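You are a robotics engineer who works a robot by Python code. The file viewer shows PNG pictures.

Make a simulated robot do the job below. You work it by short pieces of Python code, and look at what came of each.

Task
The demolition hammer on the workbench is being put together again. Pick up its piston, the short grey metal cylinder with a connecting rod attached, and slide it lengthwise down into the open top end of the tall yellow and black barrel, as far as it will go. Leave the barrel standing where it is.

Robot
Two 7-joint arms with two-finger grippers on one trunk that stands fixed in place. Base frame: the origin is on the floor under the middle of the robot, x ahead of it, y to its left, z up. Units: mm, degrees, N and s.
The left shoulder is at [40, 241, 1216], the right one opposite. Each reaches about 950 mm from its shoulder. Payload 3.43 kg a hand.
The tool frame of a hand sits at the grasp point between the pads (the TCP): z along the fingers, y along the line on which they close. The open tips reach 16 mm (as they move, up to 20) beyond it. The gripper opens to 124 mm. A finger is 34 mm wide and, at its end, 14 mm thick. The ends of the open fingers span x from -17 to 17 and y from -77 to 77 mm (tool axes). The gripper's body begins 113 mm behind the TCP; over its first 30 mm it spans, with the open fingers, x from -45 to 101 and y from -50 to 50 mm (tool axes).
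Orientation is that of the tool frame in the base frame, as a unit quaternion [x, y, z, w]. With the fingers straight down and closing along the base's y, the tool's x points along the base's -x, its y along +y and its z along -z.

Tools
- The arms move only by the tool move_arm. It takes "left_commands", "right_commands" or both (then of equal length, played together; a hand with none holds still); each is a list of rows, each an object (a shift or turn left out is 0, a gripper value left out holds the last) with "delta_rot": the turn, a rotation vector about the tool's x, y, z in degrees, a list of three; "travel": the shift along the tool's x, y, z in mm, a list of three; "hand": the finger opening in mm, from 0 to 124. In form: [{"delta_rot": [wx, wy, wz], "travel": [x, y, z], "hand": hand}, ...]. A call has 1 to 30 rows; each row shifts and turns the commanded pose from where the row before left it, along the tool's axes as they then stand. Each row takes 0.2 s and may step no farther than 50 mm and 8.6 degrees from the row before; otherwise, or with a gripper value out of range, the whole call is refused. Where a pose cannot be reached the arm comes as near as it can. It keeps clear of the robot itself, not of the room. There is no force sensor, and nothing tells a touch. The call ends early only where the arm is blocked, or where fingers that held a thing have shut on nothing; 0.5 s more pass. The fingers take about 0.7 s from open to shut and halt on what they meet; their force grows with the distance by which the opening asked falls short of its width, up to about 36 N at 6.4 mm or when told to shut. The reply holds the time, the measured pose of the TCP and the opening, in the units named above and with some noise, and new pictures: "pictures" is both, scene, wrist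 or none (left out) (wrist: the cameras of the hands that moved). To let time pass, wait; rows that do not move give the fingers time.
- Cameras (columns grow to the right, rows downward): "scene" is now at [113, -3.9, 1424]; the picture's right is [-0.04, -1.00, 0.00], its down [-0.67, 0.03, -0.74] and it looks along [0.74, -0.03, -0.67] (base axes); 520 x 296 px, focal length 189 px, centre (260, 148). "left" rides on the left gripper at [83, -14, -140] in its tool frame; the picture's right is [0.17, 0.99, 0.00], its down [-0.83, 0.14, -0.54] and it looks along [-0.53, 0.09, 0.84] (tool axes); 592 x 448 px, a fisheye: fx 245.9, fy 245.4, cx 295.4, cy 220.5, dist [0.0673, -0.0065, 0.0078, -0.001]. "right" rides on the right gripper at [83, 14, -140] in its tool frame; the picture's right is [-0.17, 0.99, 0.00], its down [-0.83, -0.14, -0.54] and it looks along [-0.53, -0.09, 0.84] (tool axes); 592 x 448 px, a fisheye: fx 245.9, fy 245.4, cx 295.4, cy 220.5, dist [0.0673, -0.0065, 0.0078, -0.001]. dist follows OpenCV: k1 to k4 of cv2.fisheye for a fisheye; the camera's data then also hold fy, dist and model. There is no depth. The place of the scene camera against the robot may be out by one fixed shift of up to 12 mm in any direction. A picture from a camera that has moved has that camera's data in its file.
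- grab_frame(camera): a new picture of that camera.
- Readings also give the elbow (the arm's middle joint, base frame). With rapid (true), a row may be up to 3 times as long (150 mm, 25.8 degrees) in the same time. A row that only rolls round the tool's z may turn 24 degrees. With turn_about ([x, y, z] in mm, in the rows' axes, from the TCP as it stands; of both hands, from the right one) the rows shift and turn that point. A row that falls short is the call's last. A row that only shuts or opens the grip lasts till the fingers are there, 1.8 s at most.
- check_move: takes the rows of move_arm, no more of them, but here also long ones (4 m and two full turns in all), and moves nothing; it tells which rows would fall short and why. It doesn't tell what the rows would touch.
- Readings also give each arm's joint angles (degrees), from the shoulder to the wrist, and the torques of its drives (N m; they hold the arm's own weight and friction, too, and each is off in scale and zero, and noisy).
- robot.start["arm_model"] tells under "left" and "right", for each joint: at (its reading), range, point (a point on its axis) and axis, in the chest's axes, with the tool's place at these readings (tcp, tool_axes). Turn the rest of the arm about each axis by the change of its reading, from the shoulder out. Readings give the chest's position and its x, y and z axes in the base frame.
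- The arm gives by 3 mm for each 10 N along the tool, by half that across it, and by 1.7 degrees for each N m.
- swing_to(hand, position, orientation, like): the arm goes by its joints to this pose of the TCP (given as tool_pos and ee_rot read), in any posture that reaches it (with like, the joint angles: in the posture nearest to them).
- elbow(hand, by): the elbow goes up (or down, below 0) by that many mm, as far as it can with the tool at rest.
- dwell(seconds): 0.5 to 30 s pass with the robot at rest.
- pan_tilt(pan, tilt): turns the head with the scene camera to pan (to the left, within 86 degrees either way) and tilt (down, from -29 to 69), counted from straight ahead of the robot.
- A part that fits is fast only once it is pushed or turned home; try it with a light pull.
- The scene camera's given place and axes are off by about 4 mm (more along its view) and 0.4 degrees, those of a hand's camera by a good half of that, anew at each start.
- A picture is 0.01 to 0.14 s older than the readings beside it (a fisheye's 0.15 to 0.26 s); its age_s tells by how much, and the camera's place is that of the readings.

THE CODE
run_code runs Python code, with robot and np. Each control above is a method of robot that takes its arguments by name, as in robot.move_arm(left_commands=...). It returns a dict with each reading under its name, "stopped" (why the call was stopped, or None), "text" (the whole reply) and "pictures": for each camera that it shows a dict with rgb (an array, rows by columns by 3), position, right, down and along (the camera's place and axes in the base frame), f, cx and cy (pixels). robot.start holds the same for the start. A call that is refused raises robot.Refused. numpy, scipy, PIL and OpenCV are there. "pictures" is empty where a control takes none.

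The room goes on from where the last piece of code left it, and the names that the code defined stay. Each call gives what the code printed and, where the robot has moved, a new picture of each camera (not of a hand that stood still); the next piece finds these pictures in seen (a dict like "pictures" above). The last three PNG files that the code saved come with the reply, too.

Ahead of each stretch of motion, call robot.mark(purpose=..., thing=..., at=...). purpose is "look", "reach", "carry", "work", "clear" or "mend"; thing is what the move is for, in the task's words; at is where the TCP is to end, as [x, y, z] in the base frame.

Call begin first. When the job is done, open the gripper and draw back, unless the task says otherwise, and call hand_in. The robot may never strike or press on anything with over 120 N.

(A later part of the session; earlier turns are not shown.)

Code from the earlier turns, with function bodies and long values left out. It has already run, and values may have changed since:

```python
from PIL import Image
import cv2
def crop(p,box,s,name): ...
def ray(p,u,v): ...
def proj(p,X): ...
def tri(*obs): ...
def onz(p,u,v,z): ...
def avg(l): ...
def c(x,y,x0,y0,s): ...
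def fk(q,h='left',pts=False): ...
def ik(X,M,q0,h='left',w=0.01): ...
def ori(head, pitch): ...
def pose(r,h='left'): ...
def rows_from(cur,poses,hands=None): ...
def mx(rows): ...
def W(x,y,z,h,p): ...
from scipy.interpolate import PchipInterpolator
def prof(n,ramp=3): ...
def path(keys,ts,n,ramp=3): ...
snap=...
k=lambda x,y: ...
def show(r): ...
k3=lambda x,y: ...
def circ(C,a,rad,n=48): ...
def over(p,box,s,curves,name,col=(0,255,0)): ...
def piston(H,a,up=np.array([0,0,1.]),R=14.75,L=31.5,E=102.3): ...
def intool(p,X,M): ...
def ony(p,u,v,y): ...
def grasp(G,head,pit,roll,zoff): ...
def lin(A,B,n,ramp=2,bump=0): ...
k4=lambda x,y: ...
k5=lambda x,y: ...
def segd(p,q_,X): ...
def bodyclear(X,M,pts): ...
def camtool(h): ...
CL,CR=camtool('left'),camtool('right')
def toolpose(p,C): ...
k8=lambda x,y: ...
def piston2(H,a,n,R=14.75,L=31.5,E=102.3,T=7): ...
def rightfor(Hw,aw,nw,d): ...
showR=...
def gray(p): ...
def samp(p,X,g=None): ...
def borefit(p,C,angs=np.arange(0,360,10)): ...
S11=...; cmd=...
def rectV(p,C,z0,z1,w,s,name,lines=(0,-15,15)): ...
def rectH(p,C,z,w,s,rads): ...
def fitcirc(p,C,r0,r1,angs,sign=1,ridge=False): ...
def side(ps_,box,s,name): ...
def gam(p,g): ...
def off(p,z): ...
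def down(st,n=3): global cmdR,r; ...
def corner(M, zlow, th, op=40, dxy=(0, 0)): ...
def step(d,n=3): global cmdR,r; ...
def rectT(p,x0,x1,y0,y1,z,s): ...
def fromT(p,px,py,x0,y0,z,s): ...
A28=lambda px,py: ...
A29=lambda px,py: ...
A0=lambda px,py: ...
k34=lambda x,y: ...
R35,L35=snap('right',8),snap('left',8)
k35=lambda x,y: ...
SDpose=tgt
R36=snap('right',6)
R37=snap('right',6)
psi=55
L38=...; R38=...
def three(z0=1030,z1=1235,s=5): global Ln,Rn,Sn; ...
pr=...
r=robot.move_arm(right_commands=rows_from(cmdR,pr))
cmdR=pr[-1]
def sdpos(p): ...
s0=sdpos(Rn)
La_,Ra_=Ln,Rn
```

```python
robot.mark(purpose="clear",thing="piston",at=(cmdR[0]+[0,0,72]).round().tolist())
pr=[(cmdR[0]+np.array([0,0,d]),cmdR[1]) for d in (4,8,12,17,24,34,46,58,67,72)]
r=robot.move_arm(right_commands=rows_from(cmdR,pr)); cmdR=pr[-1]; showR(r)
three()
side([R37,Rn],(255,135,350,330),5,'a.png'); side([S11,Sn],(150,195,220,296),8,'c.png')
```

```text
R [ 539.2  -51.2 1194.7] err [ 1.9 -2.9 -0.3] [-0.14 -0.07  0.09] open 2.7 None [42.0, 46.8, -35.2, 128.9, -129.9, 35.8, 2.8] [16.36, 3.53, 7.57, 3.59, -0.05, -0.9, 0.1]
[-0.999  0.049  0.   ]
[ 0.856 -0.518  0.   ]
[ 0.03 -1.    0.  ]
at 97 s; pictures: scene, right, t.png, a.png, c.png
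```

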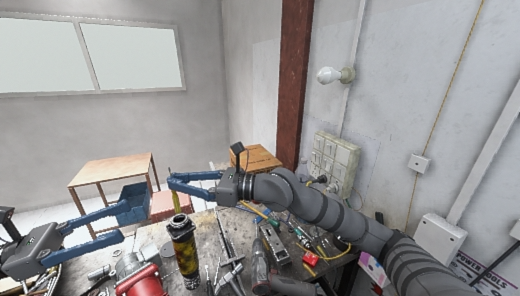

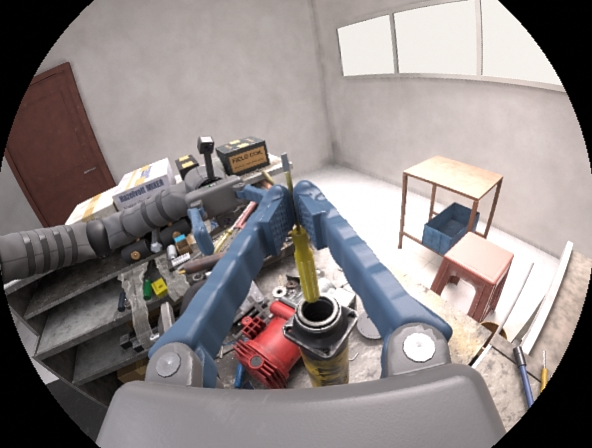

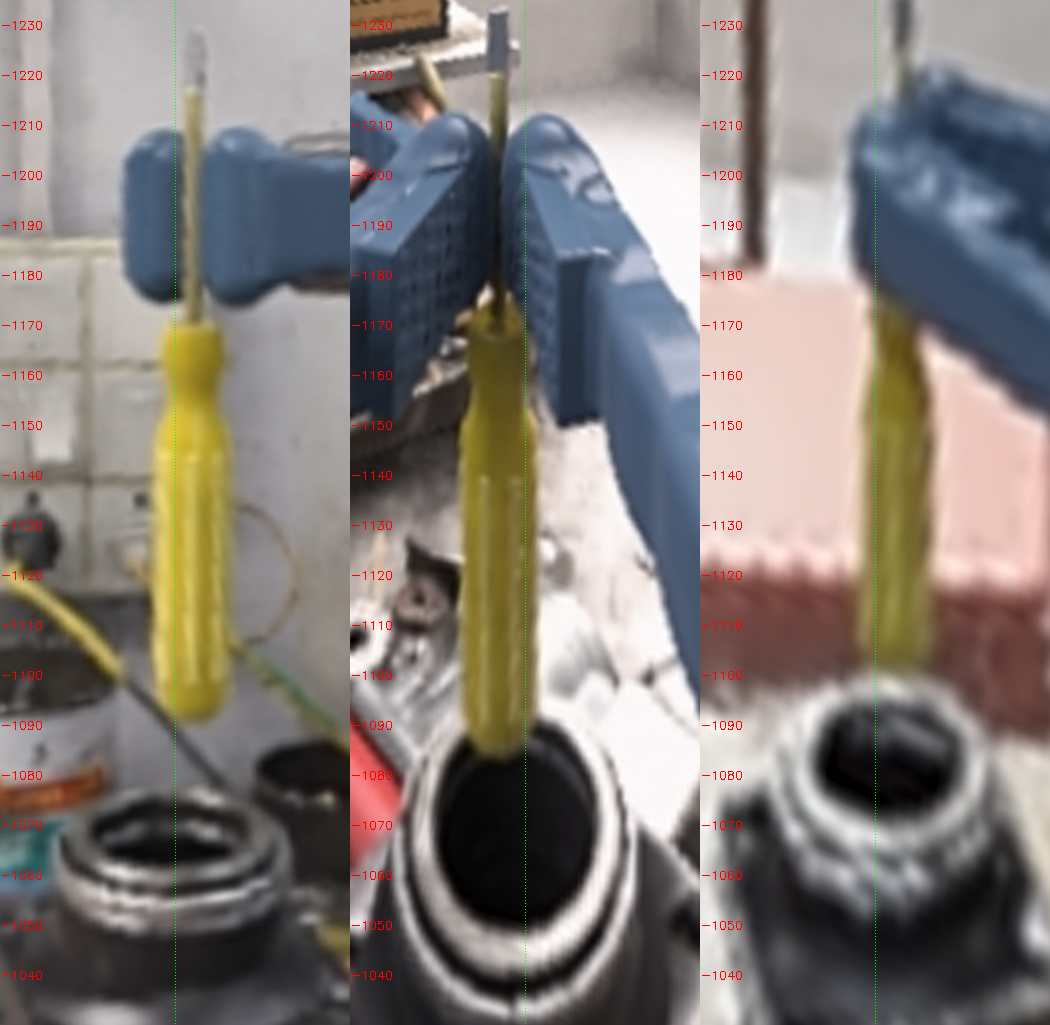

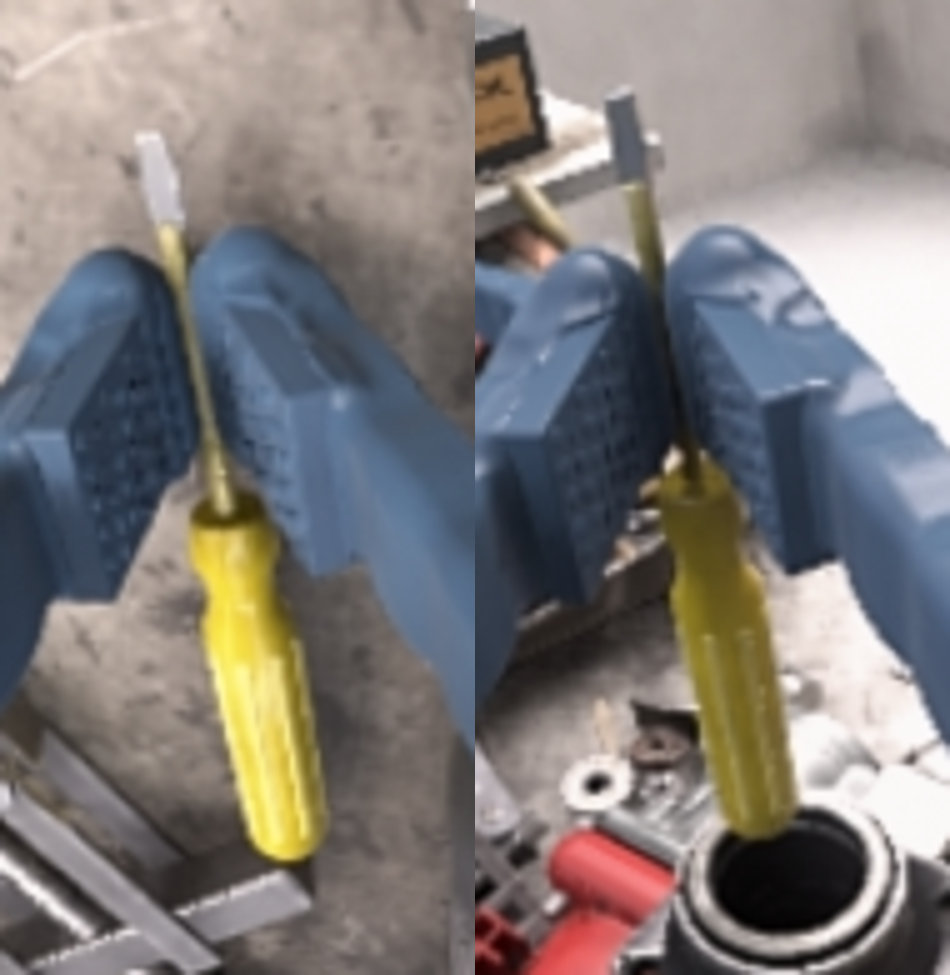

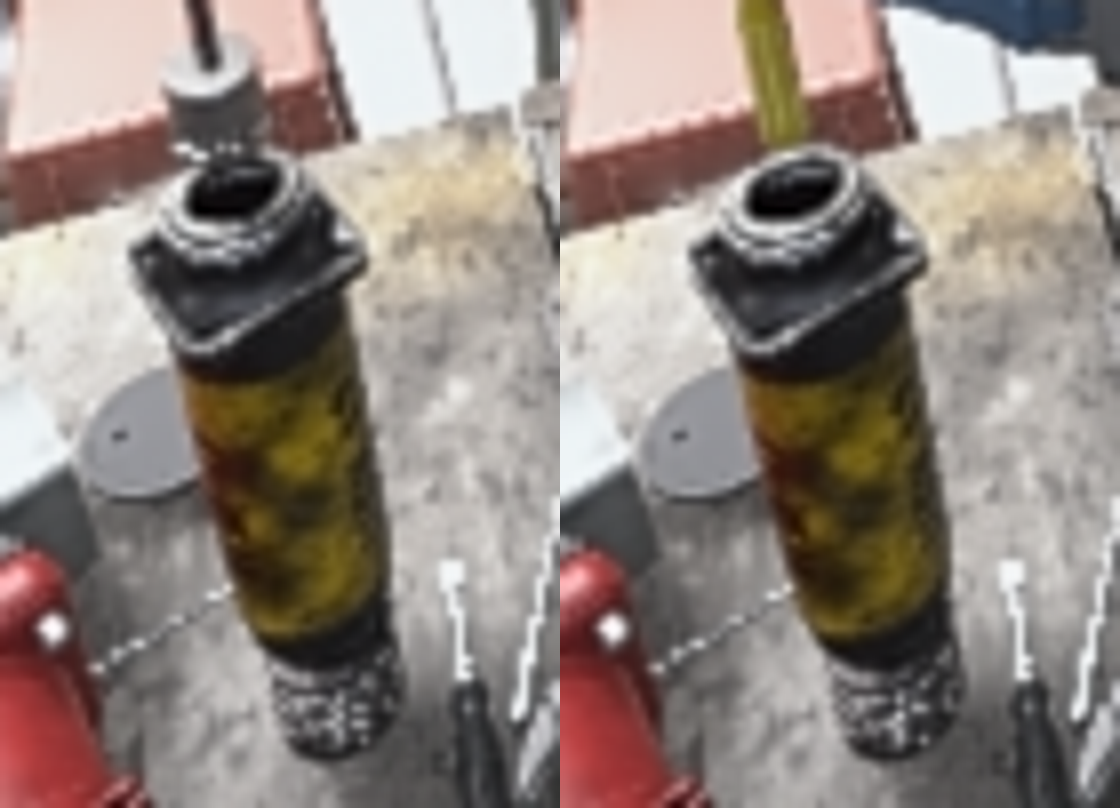

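```python
R40,L40=snap('right',16),snap('left',16)
side([R35,R37,R38,Ra_,R40],(276,148,298,186),12,'a.png')
side([R35,R37,R38,Ra_,R40],(288,222,324,312),8,'b.png')
print(proj(L38,[544,-42,1215]),proj(L40,[544,-42,1222]))
side([L38,L40],(280,62,318,112),14,'c.png')
```

```text
Traceback (most recent call last):
  File "code67", line 3, in <module>
    side([R35,R37,R38,Ra_,R40],(276,148,298,186),12,'a.png')
                  ^^^
NameError: name 'R38' is not defined
at 97 s; pictures: none, as the robot has not moved
```

```python
side([R35,R36,R37,Ra_,R40],(276,148,298,186),12,'a.png')
side([R35,R37,gam(Ra_,.6),gam(R40,.6)],(288,222,324,312),9,'b.png')
print(proj(L40,[544,-42,1222]))
side([L40],(280,62,318,112),14,'c.png')
```

```text
[[295.48197133  82.58610448]]
at 97 s; pictures: a.png, b.png, c.png
```

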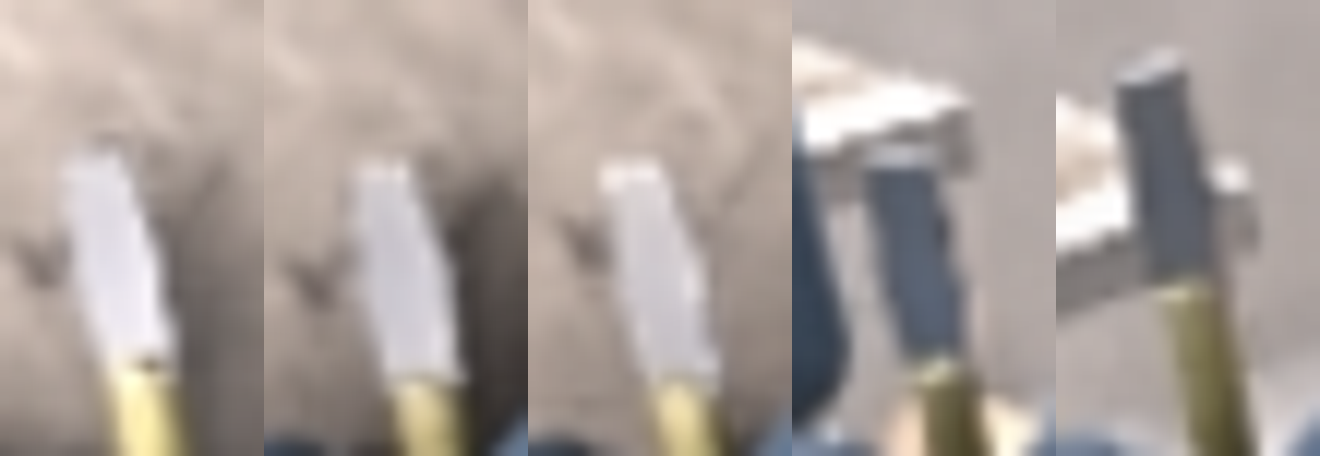

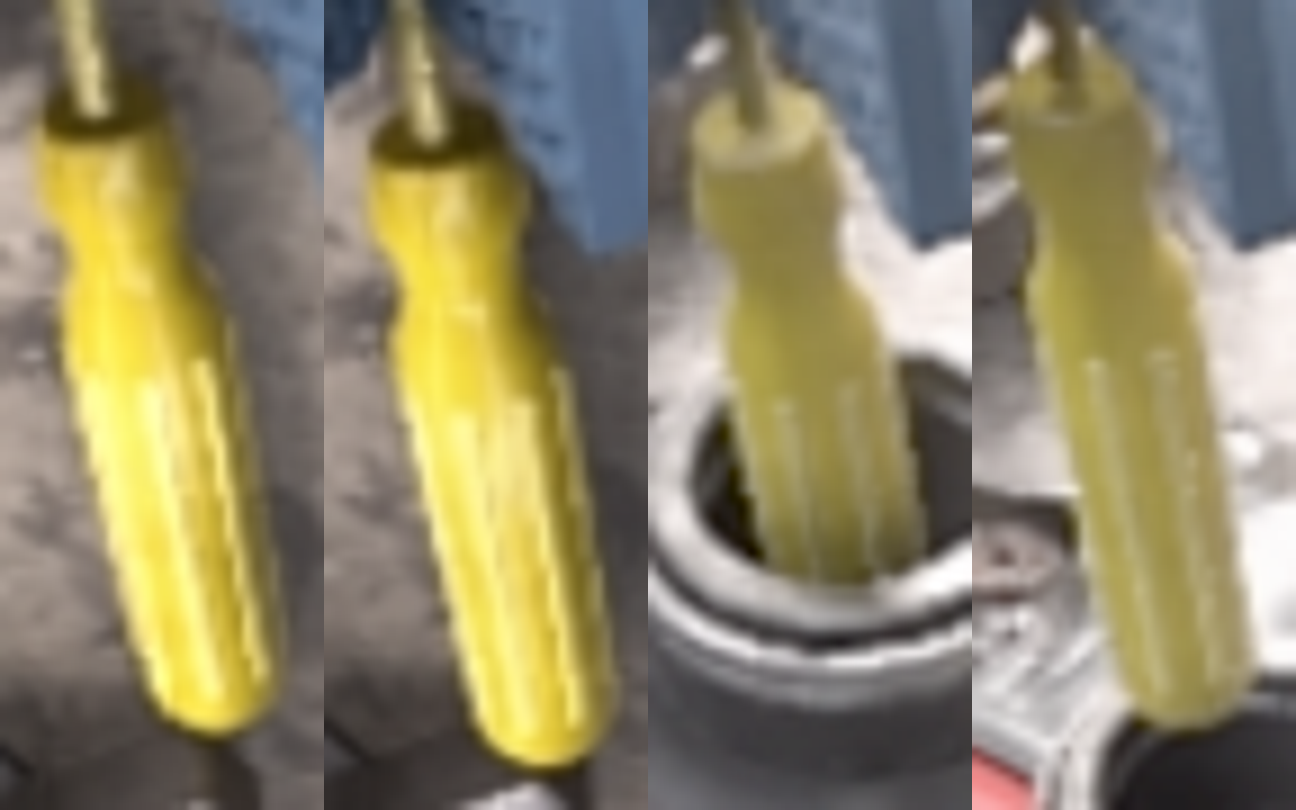

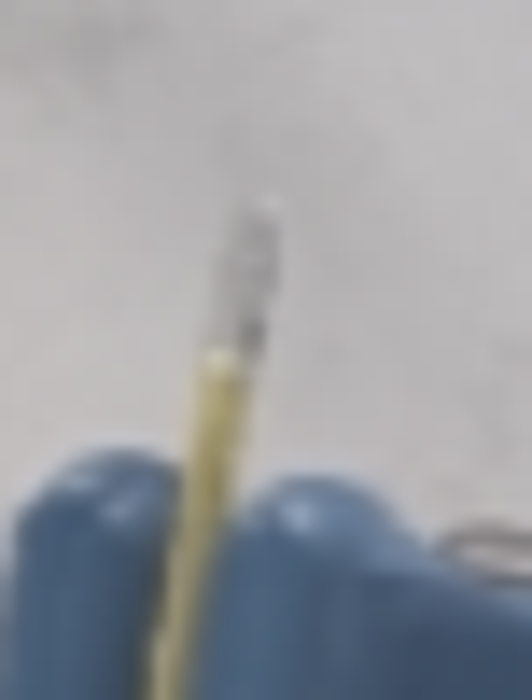

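```python
Gs=SDpose[0]+SDpose[1]@np.array([-3,0,12.])
Xs,Ms=grasp(Gs,-26.5,0,14,12)
f=PchipInterpolator([0,.18,.44,.8,1],np.array([[*cmdR[0],psi,90,0],[565,-130,1207,48,74,0],[605,-215,1120,25,42,3],[647,-266,935,-18,4,11],[*(Xs+[0,0,10]),-26.5,0,14]]))
pr=[]
for s in prof(27,4):
    v=f(s); pr.append(grasp(v[:3],v[3],v[4],v[5],0))
rows=rows_from(cmdR,pr); print(mx(rows))
ck=robot.check_move(right_commands=rows_from(cmdR,pr+[(Xs,Ms)]))['text'];print(ck)
if 'every' in ck and mx(rows)[1]<8.6:
    robot.mark(purpose="carry",thing="yellow screwdriver, back to its place",at=Xs.round().tolist())
    r=robot.move_arm(right_commands=rows); cmdR=pr[-1]; showR(r)
    R41=snap('right',10)
    side([R37,R41],(255,135,350,330),5,'a.png'); side([R35,R37,R41],(288,222,324,312),9,'b.png'); side([R35,R37,R41],(276,148,298,186),12,'c.png')
```

```text
(np.float64(24.02744976063835), np.float64(8.380472361388707))
every row is in reach
R [ 653.6 -272.7  828.5] err [ 1.1 -2.9  1.4] [-0.01  0.15  0.15] open 2.5 None [76.6, 22.4, -89.5, 51.2, -140.3, 110.1, 20.9] [26.32, -0.02, 6.39, 1.43, -0.17, 0.01, 0.09]
at 103 s; pictures: scene, right, a.png, b.png, c.png
```

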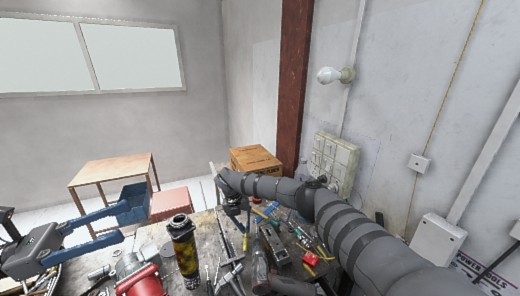

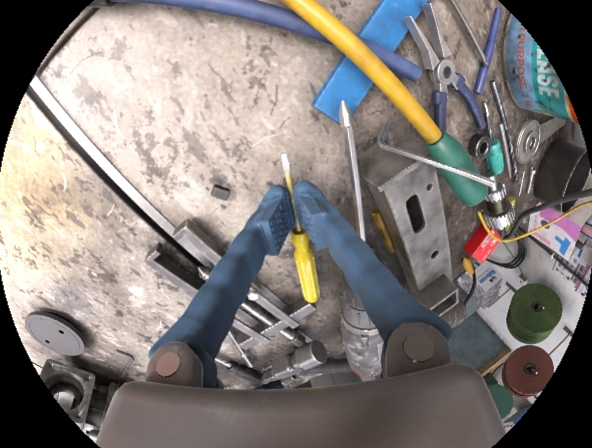

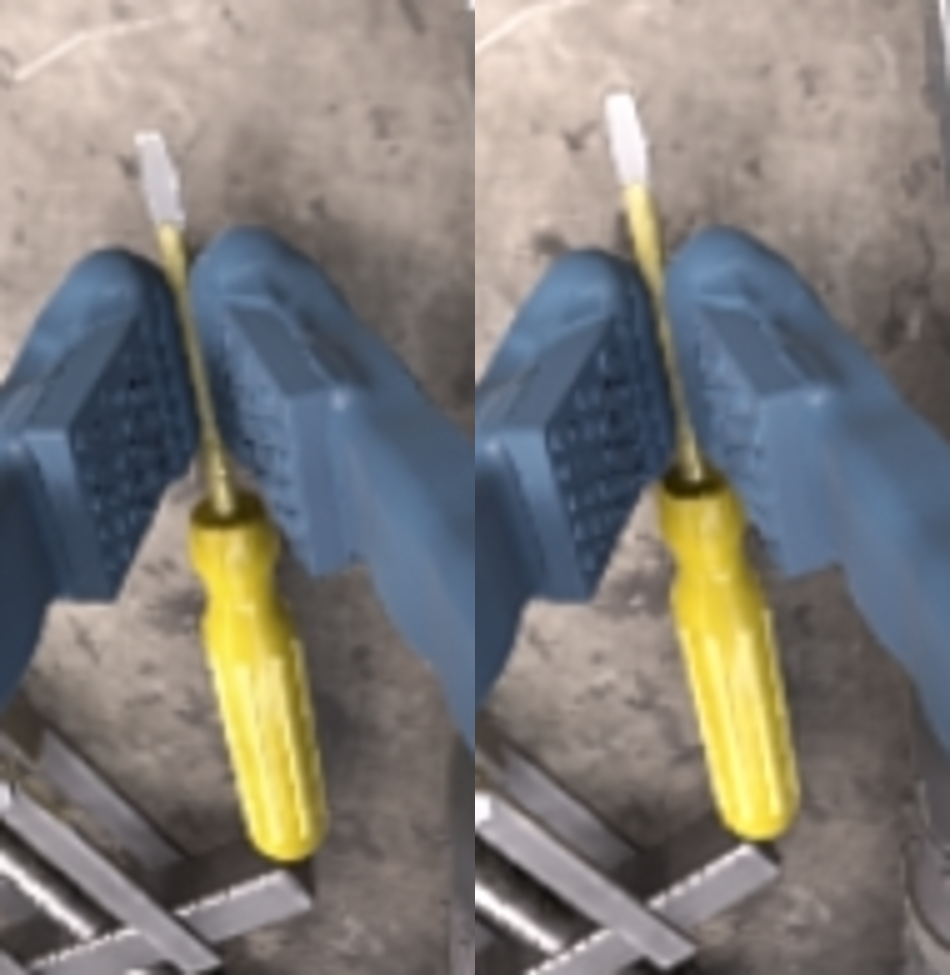

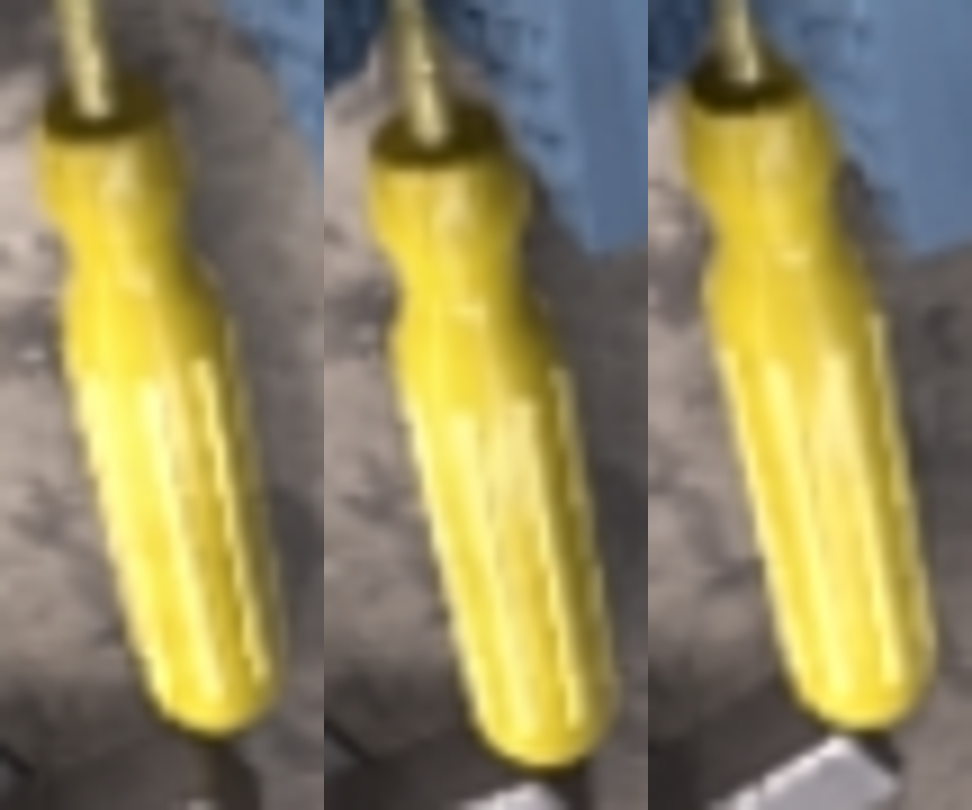

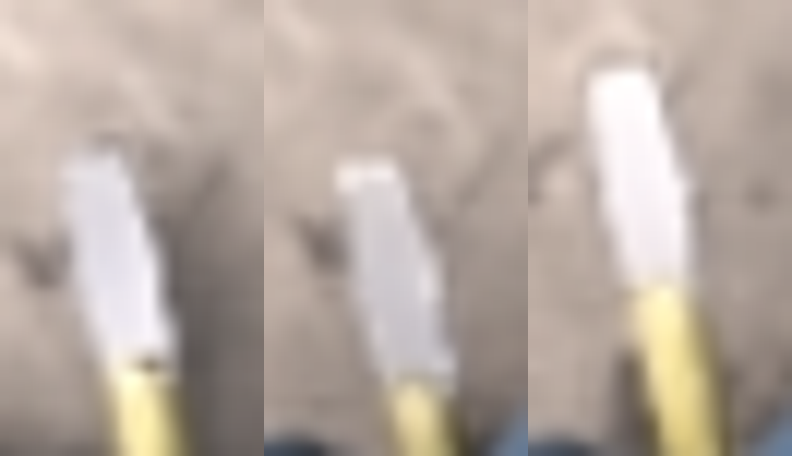

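```python
import matplotlib; matplotlib.use('Agg')
```

```text
Traceback (most recent call last):
  File "code70", line 2, in <module>
    import matplotlib; matplotlib.use('Agg')
    ^^^^^^^^^^^^^^^^^
ModuleNotFoundError: No module named 'matplotlib'
at 103 s; pictures: none, as the robot has not moved
```

```python
def strip(p,x0,x1,w,s,z=12):
    xs=np.arange(x1,x0,-1/s[0]); ys=np.arange(-w-2,w-2,1/s[1]); Y,X=np.meshgrid(ys,xs)
    uv=proj(CR,np.stack([X,Y,0*X+z],-1).reshape(-1,3)).reshape(*X.shape,2).astype(np.float32)
    return cv2.remap(p['rgb'],uv[...,0],uv[...,1],cv2.INTER_CUBIC)
lst=[R35,R36,R37,gam(R40,.6),R41]
A=np.hstack([strip(p,-110,-45,11,(4,12)) for p in lst]); Bl=np.repeat(np.clip((A[...,2:3].astype(float)-30)*1.8,0,255).astype(np.uint8),3,2)
Image.fromarray(np.vstack([A,Bl])).save('a.png')
A=np.hstack([strip(p,14,42,6,(20,20)) for p in [R35,R36,R37,Ra_,R40,R41]])
Bl=np.repeat(np.clip((A[...,2:3].astype(float)-150)*2.4,0,255).astype(np.uint8),3,2)
Image.fromarray(np.vstack([A,Bl])).save('b.png')
```

```text
at 103 s; pictures: a.png, b.png
```

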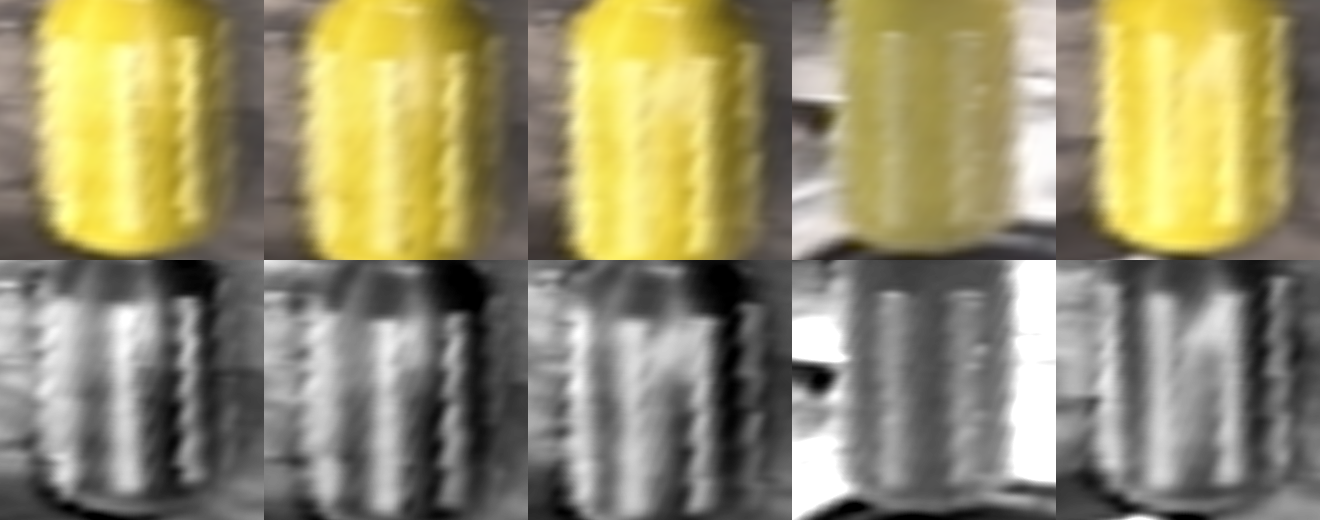

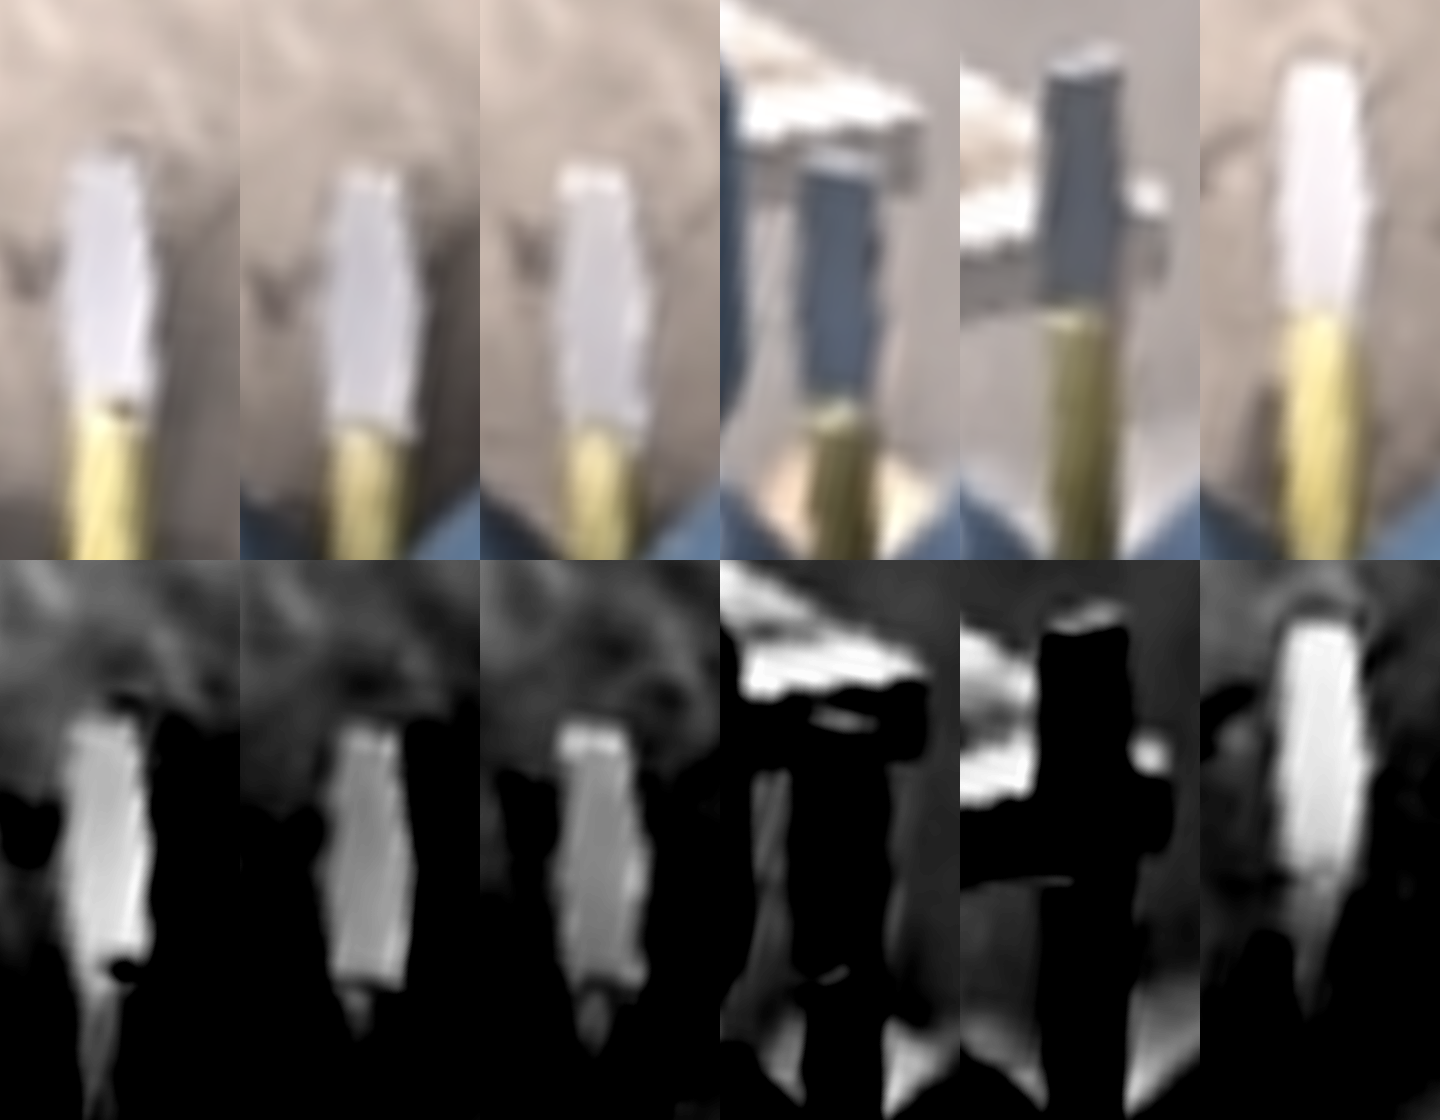

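```python
Xs,Ms=grasp(Gs+[0,0,-.3],-26.5,0,0,12)
pr=lin(cmdR,(Xs+[0,0,2.5],Ms),5,2)+[(Xs+[0,0,1],Ms),(Xs,Ms),(Xs,Ms),(Xs,Ms),(Xs,Ms)]
robot.mark(purpose="carry",thing="yellow screwdriver, back to its place",at=Xs.round().tolist())
r=robot.move_arm(right_commands=rows_from(cmdR,pr,hands=[None]*9+[18])); cmdR=pr[-1]; showR(r)
R42=snap('right',10)
side([R35,R42],(240,130,360,330),5,'a.png')
A=np.hstack([strip(p,-110,-45,14,(4,12)) for p in [R35,R41,R42]]); Bl=np.repeat(np.clip((A[...,2:3].astype(float)-30)*1.8,0,255).astype(np.uint8),3,2)
Image.fromarray(np.vstack([A,Bl])).save('b.png')
```

```text
R [ 653.  -274.3  818.8] err [ 1.8 -1.9  1.6] [-0.22  0.05  0.15] open 17.8 None [70.8, 32.0, -79.3, 61.8, -135.2, 99.6, 25.1] [24.59, 0.28, 7.11, 2.27, 0.1, -0.02, 0.06]
at 106 s; pictures: scene, right, a.png, b.png
```

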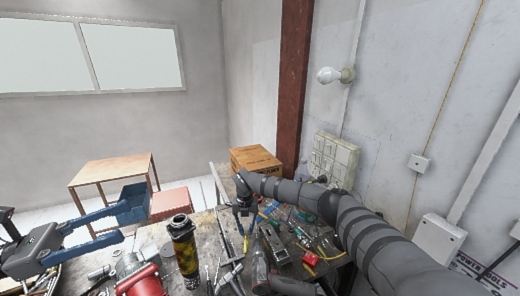

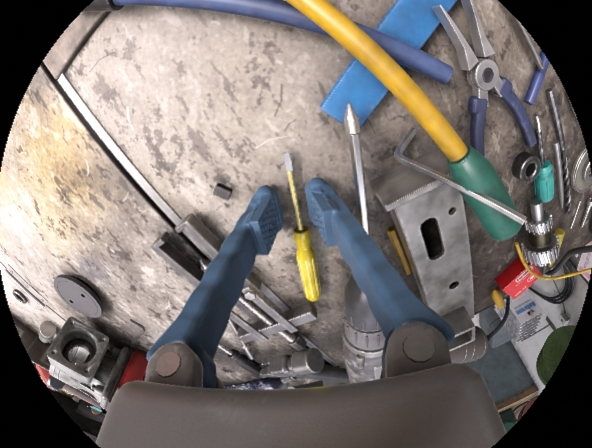

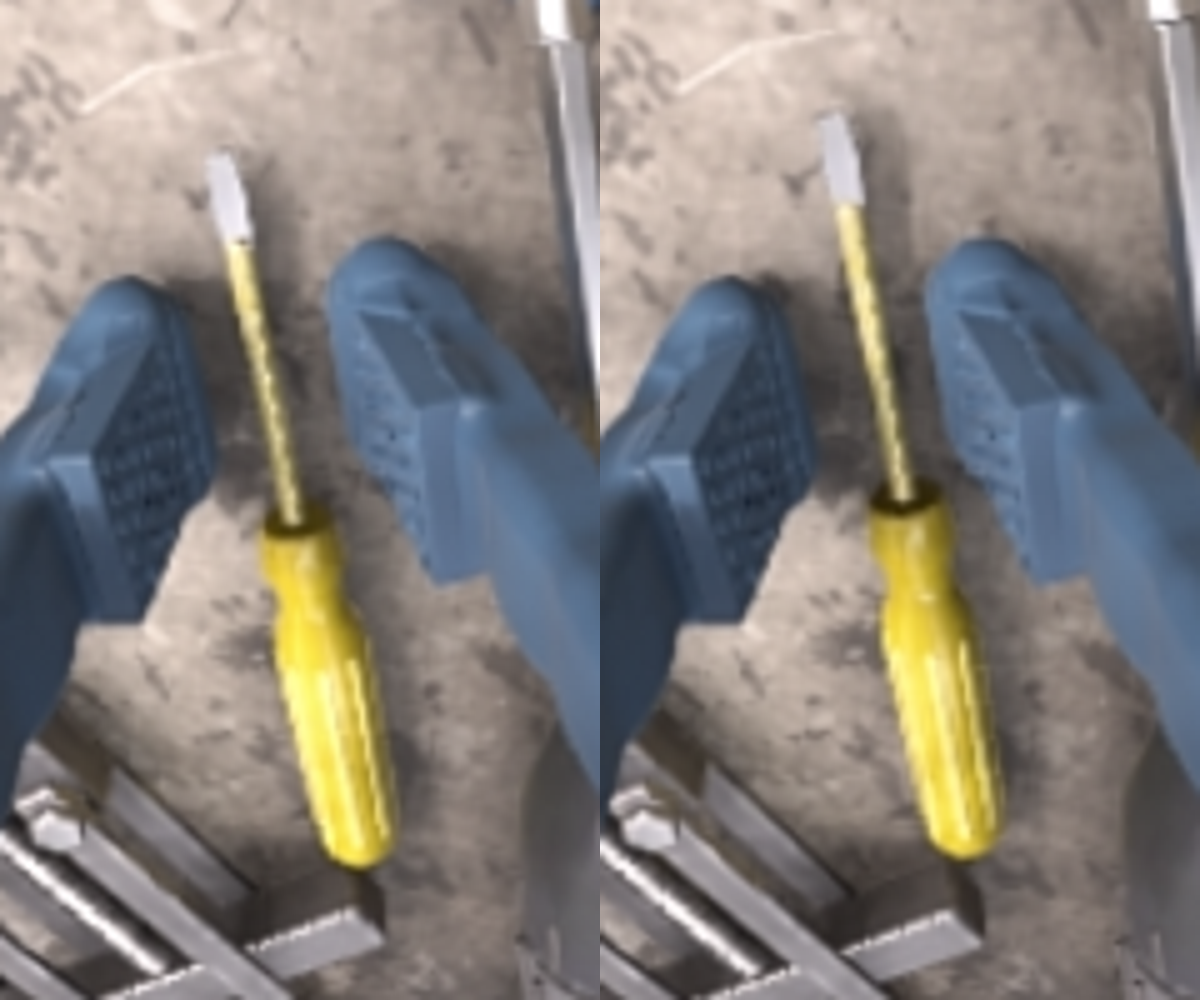

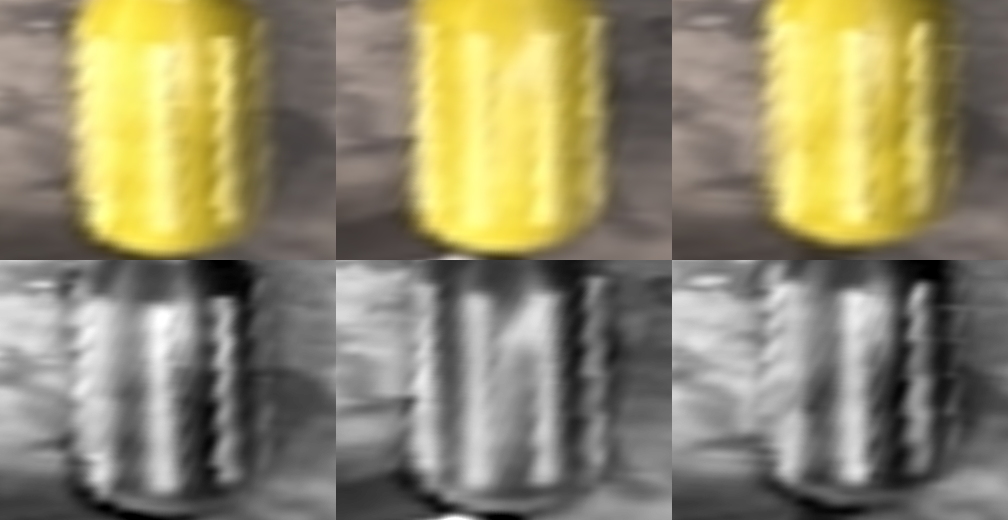

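```python
pr=path([[*cmdR[0],-26.5,0],[cmdR[0][0]-2,cmdR[0][1],880,-26.5,0],[610,-275,1030,-26.5,0]],[0,.3,1],10,3)
pl=lin(cmd,W(535,145,1165,-93,92),10,3)
rr=rows_from(cmdR,pr,hands=[None]*5+[50,90]+[None]*3); rl=rows_from(cmd,pl)
ck=robot.check_move(right_commands=rr,left_commands=rl)['text'];print(ck,mx(rr))
if 'every' in ck:
    robot.mark(purpose="clear",thing="barrel with the piston",at=[610,-275,1030])
    r=robot.move_arm(right_commands=rr,left_commands=rl); cmdR=pr[-1]; cmd=pl[-1]; showR(r); show(r)
    Sf=snap('scene',8)
    side([S11,Sf],(80,195,300,296),3,'a.png'); side([S11,Sf],(150,195,220,296),8,'c.png')
```

```text
every row is in reach (np.float64(28.570525476441624), np.float64(0.0))
R [ 610.9 -277.3 1030.4] err [ 0.9 -2.3  0.4] [0.14 0.09 0.15] open 89.9 None [90.8, 41.3, -81.5, 80.1, -133.3, 122.9, 22.6] [23.91, -1.56, 8.33, 0.54, 0.15, 0.07, 0.04]
[ 533.7  145.  1166.2] err [-1.3  0.   1.2] [-0.    0.12  0.3 ] open 83.5 None [52.1, 51.9, -43.4, 92.0, -48.9, 77.0, -96.3] [12.3, 10.17, 10.07, 3.68, 1.3, 0.17, -0.17] [245.1, 518.1, 1083.5]
at 108 s; pictures: scene, right, left, a.png, c.png
```

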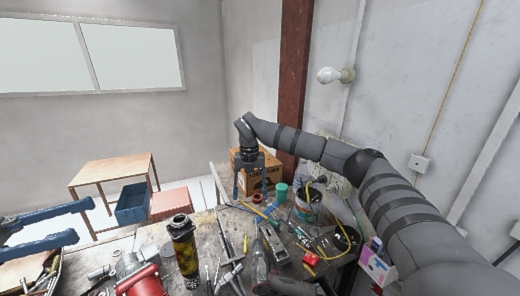

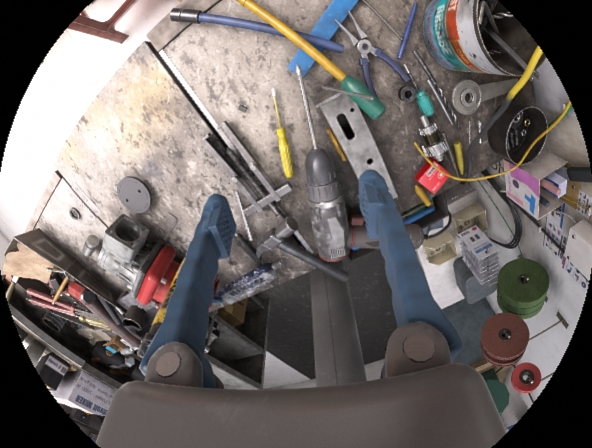

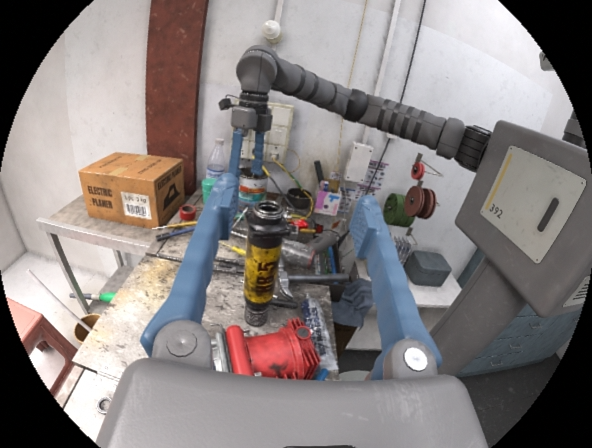

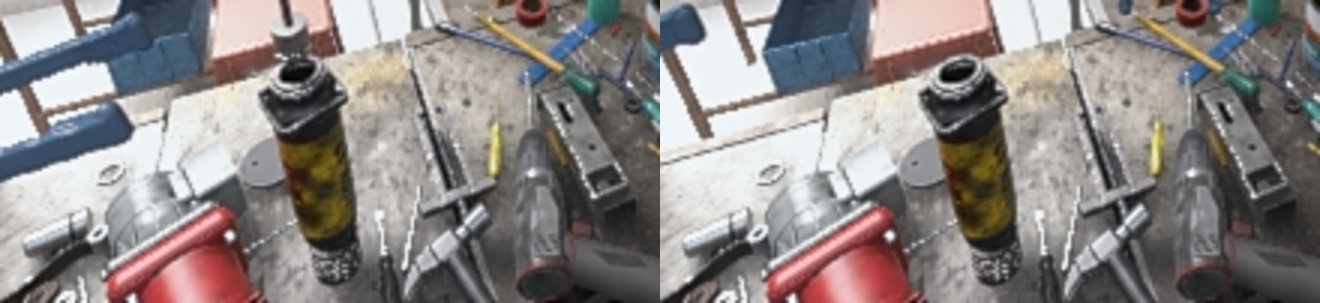

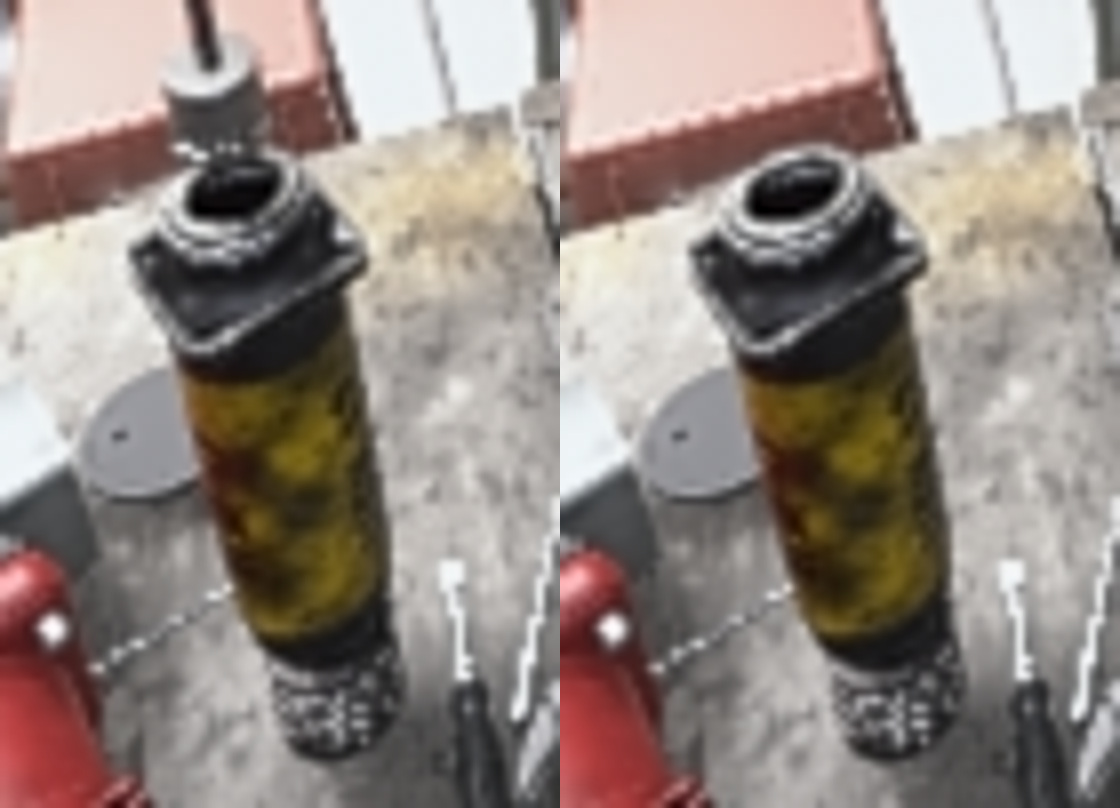

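Request:
hand_in()

```text
Handed in.
```

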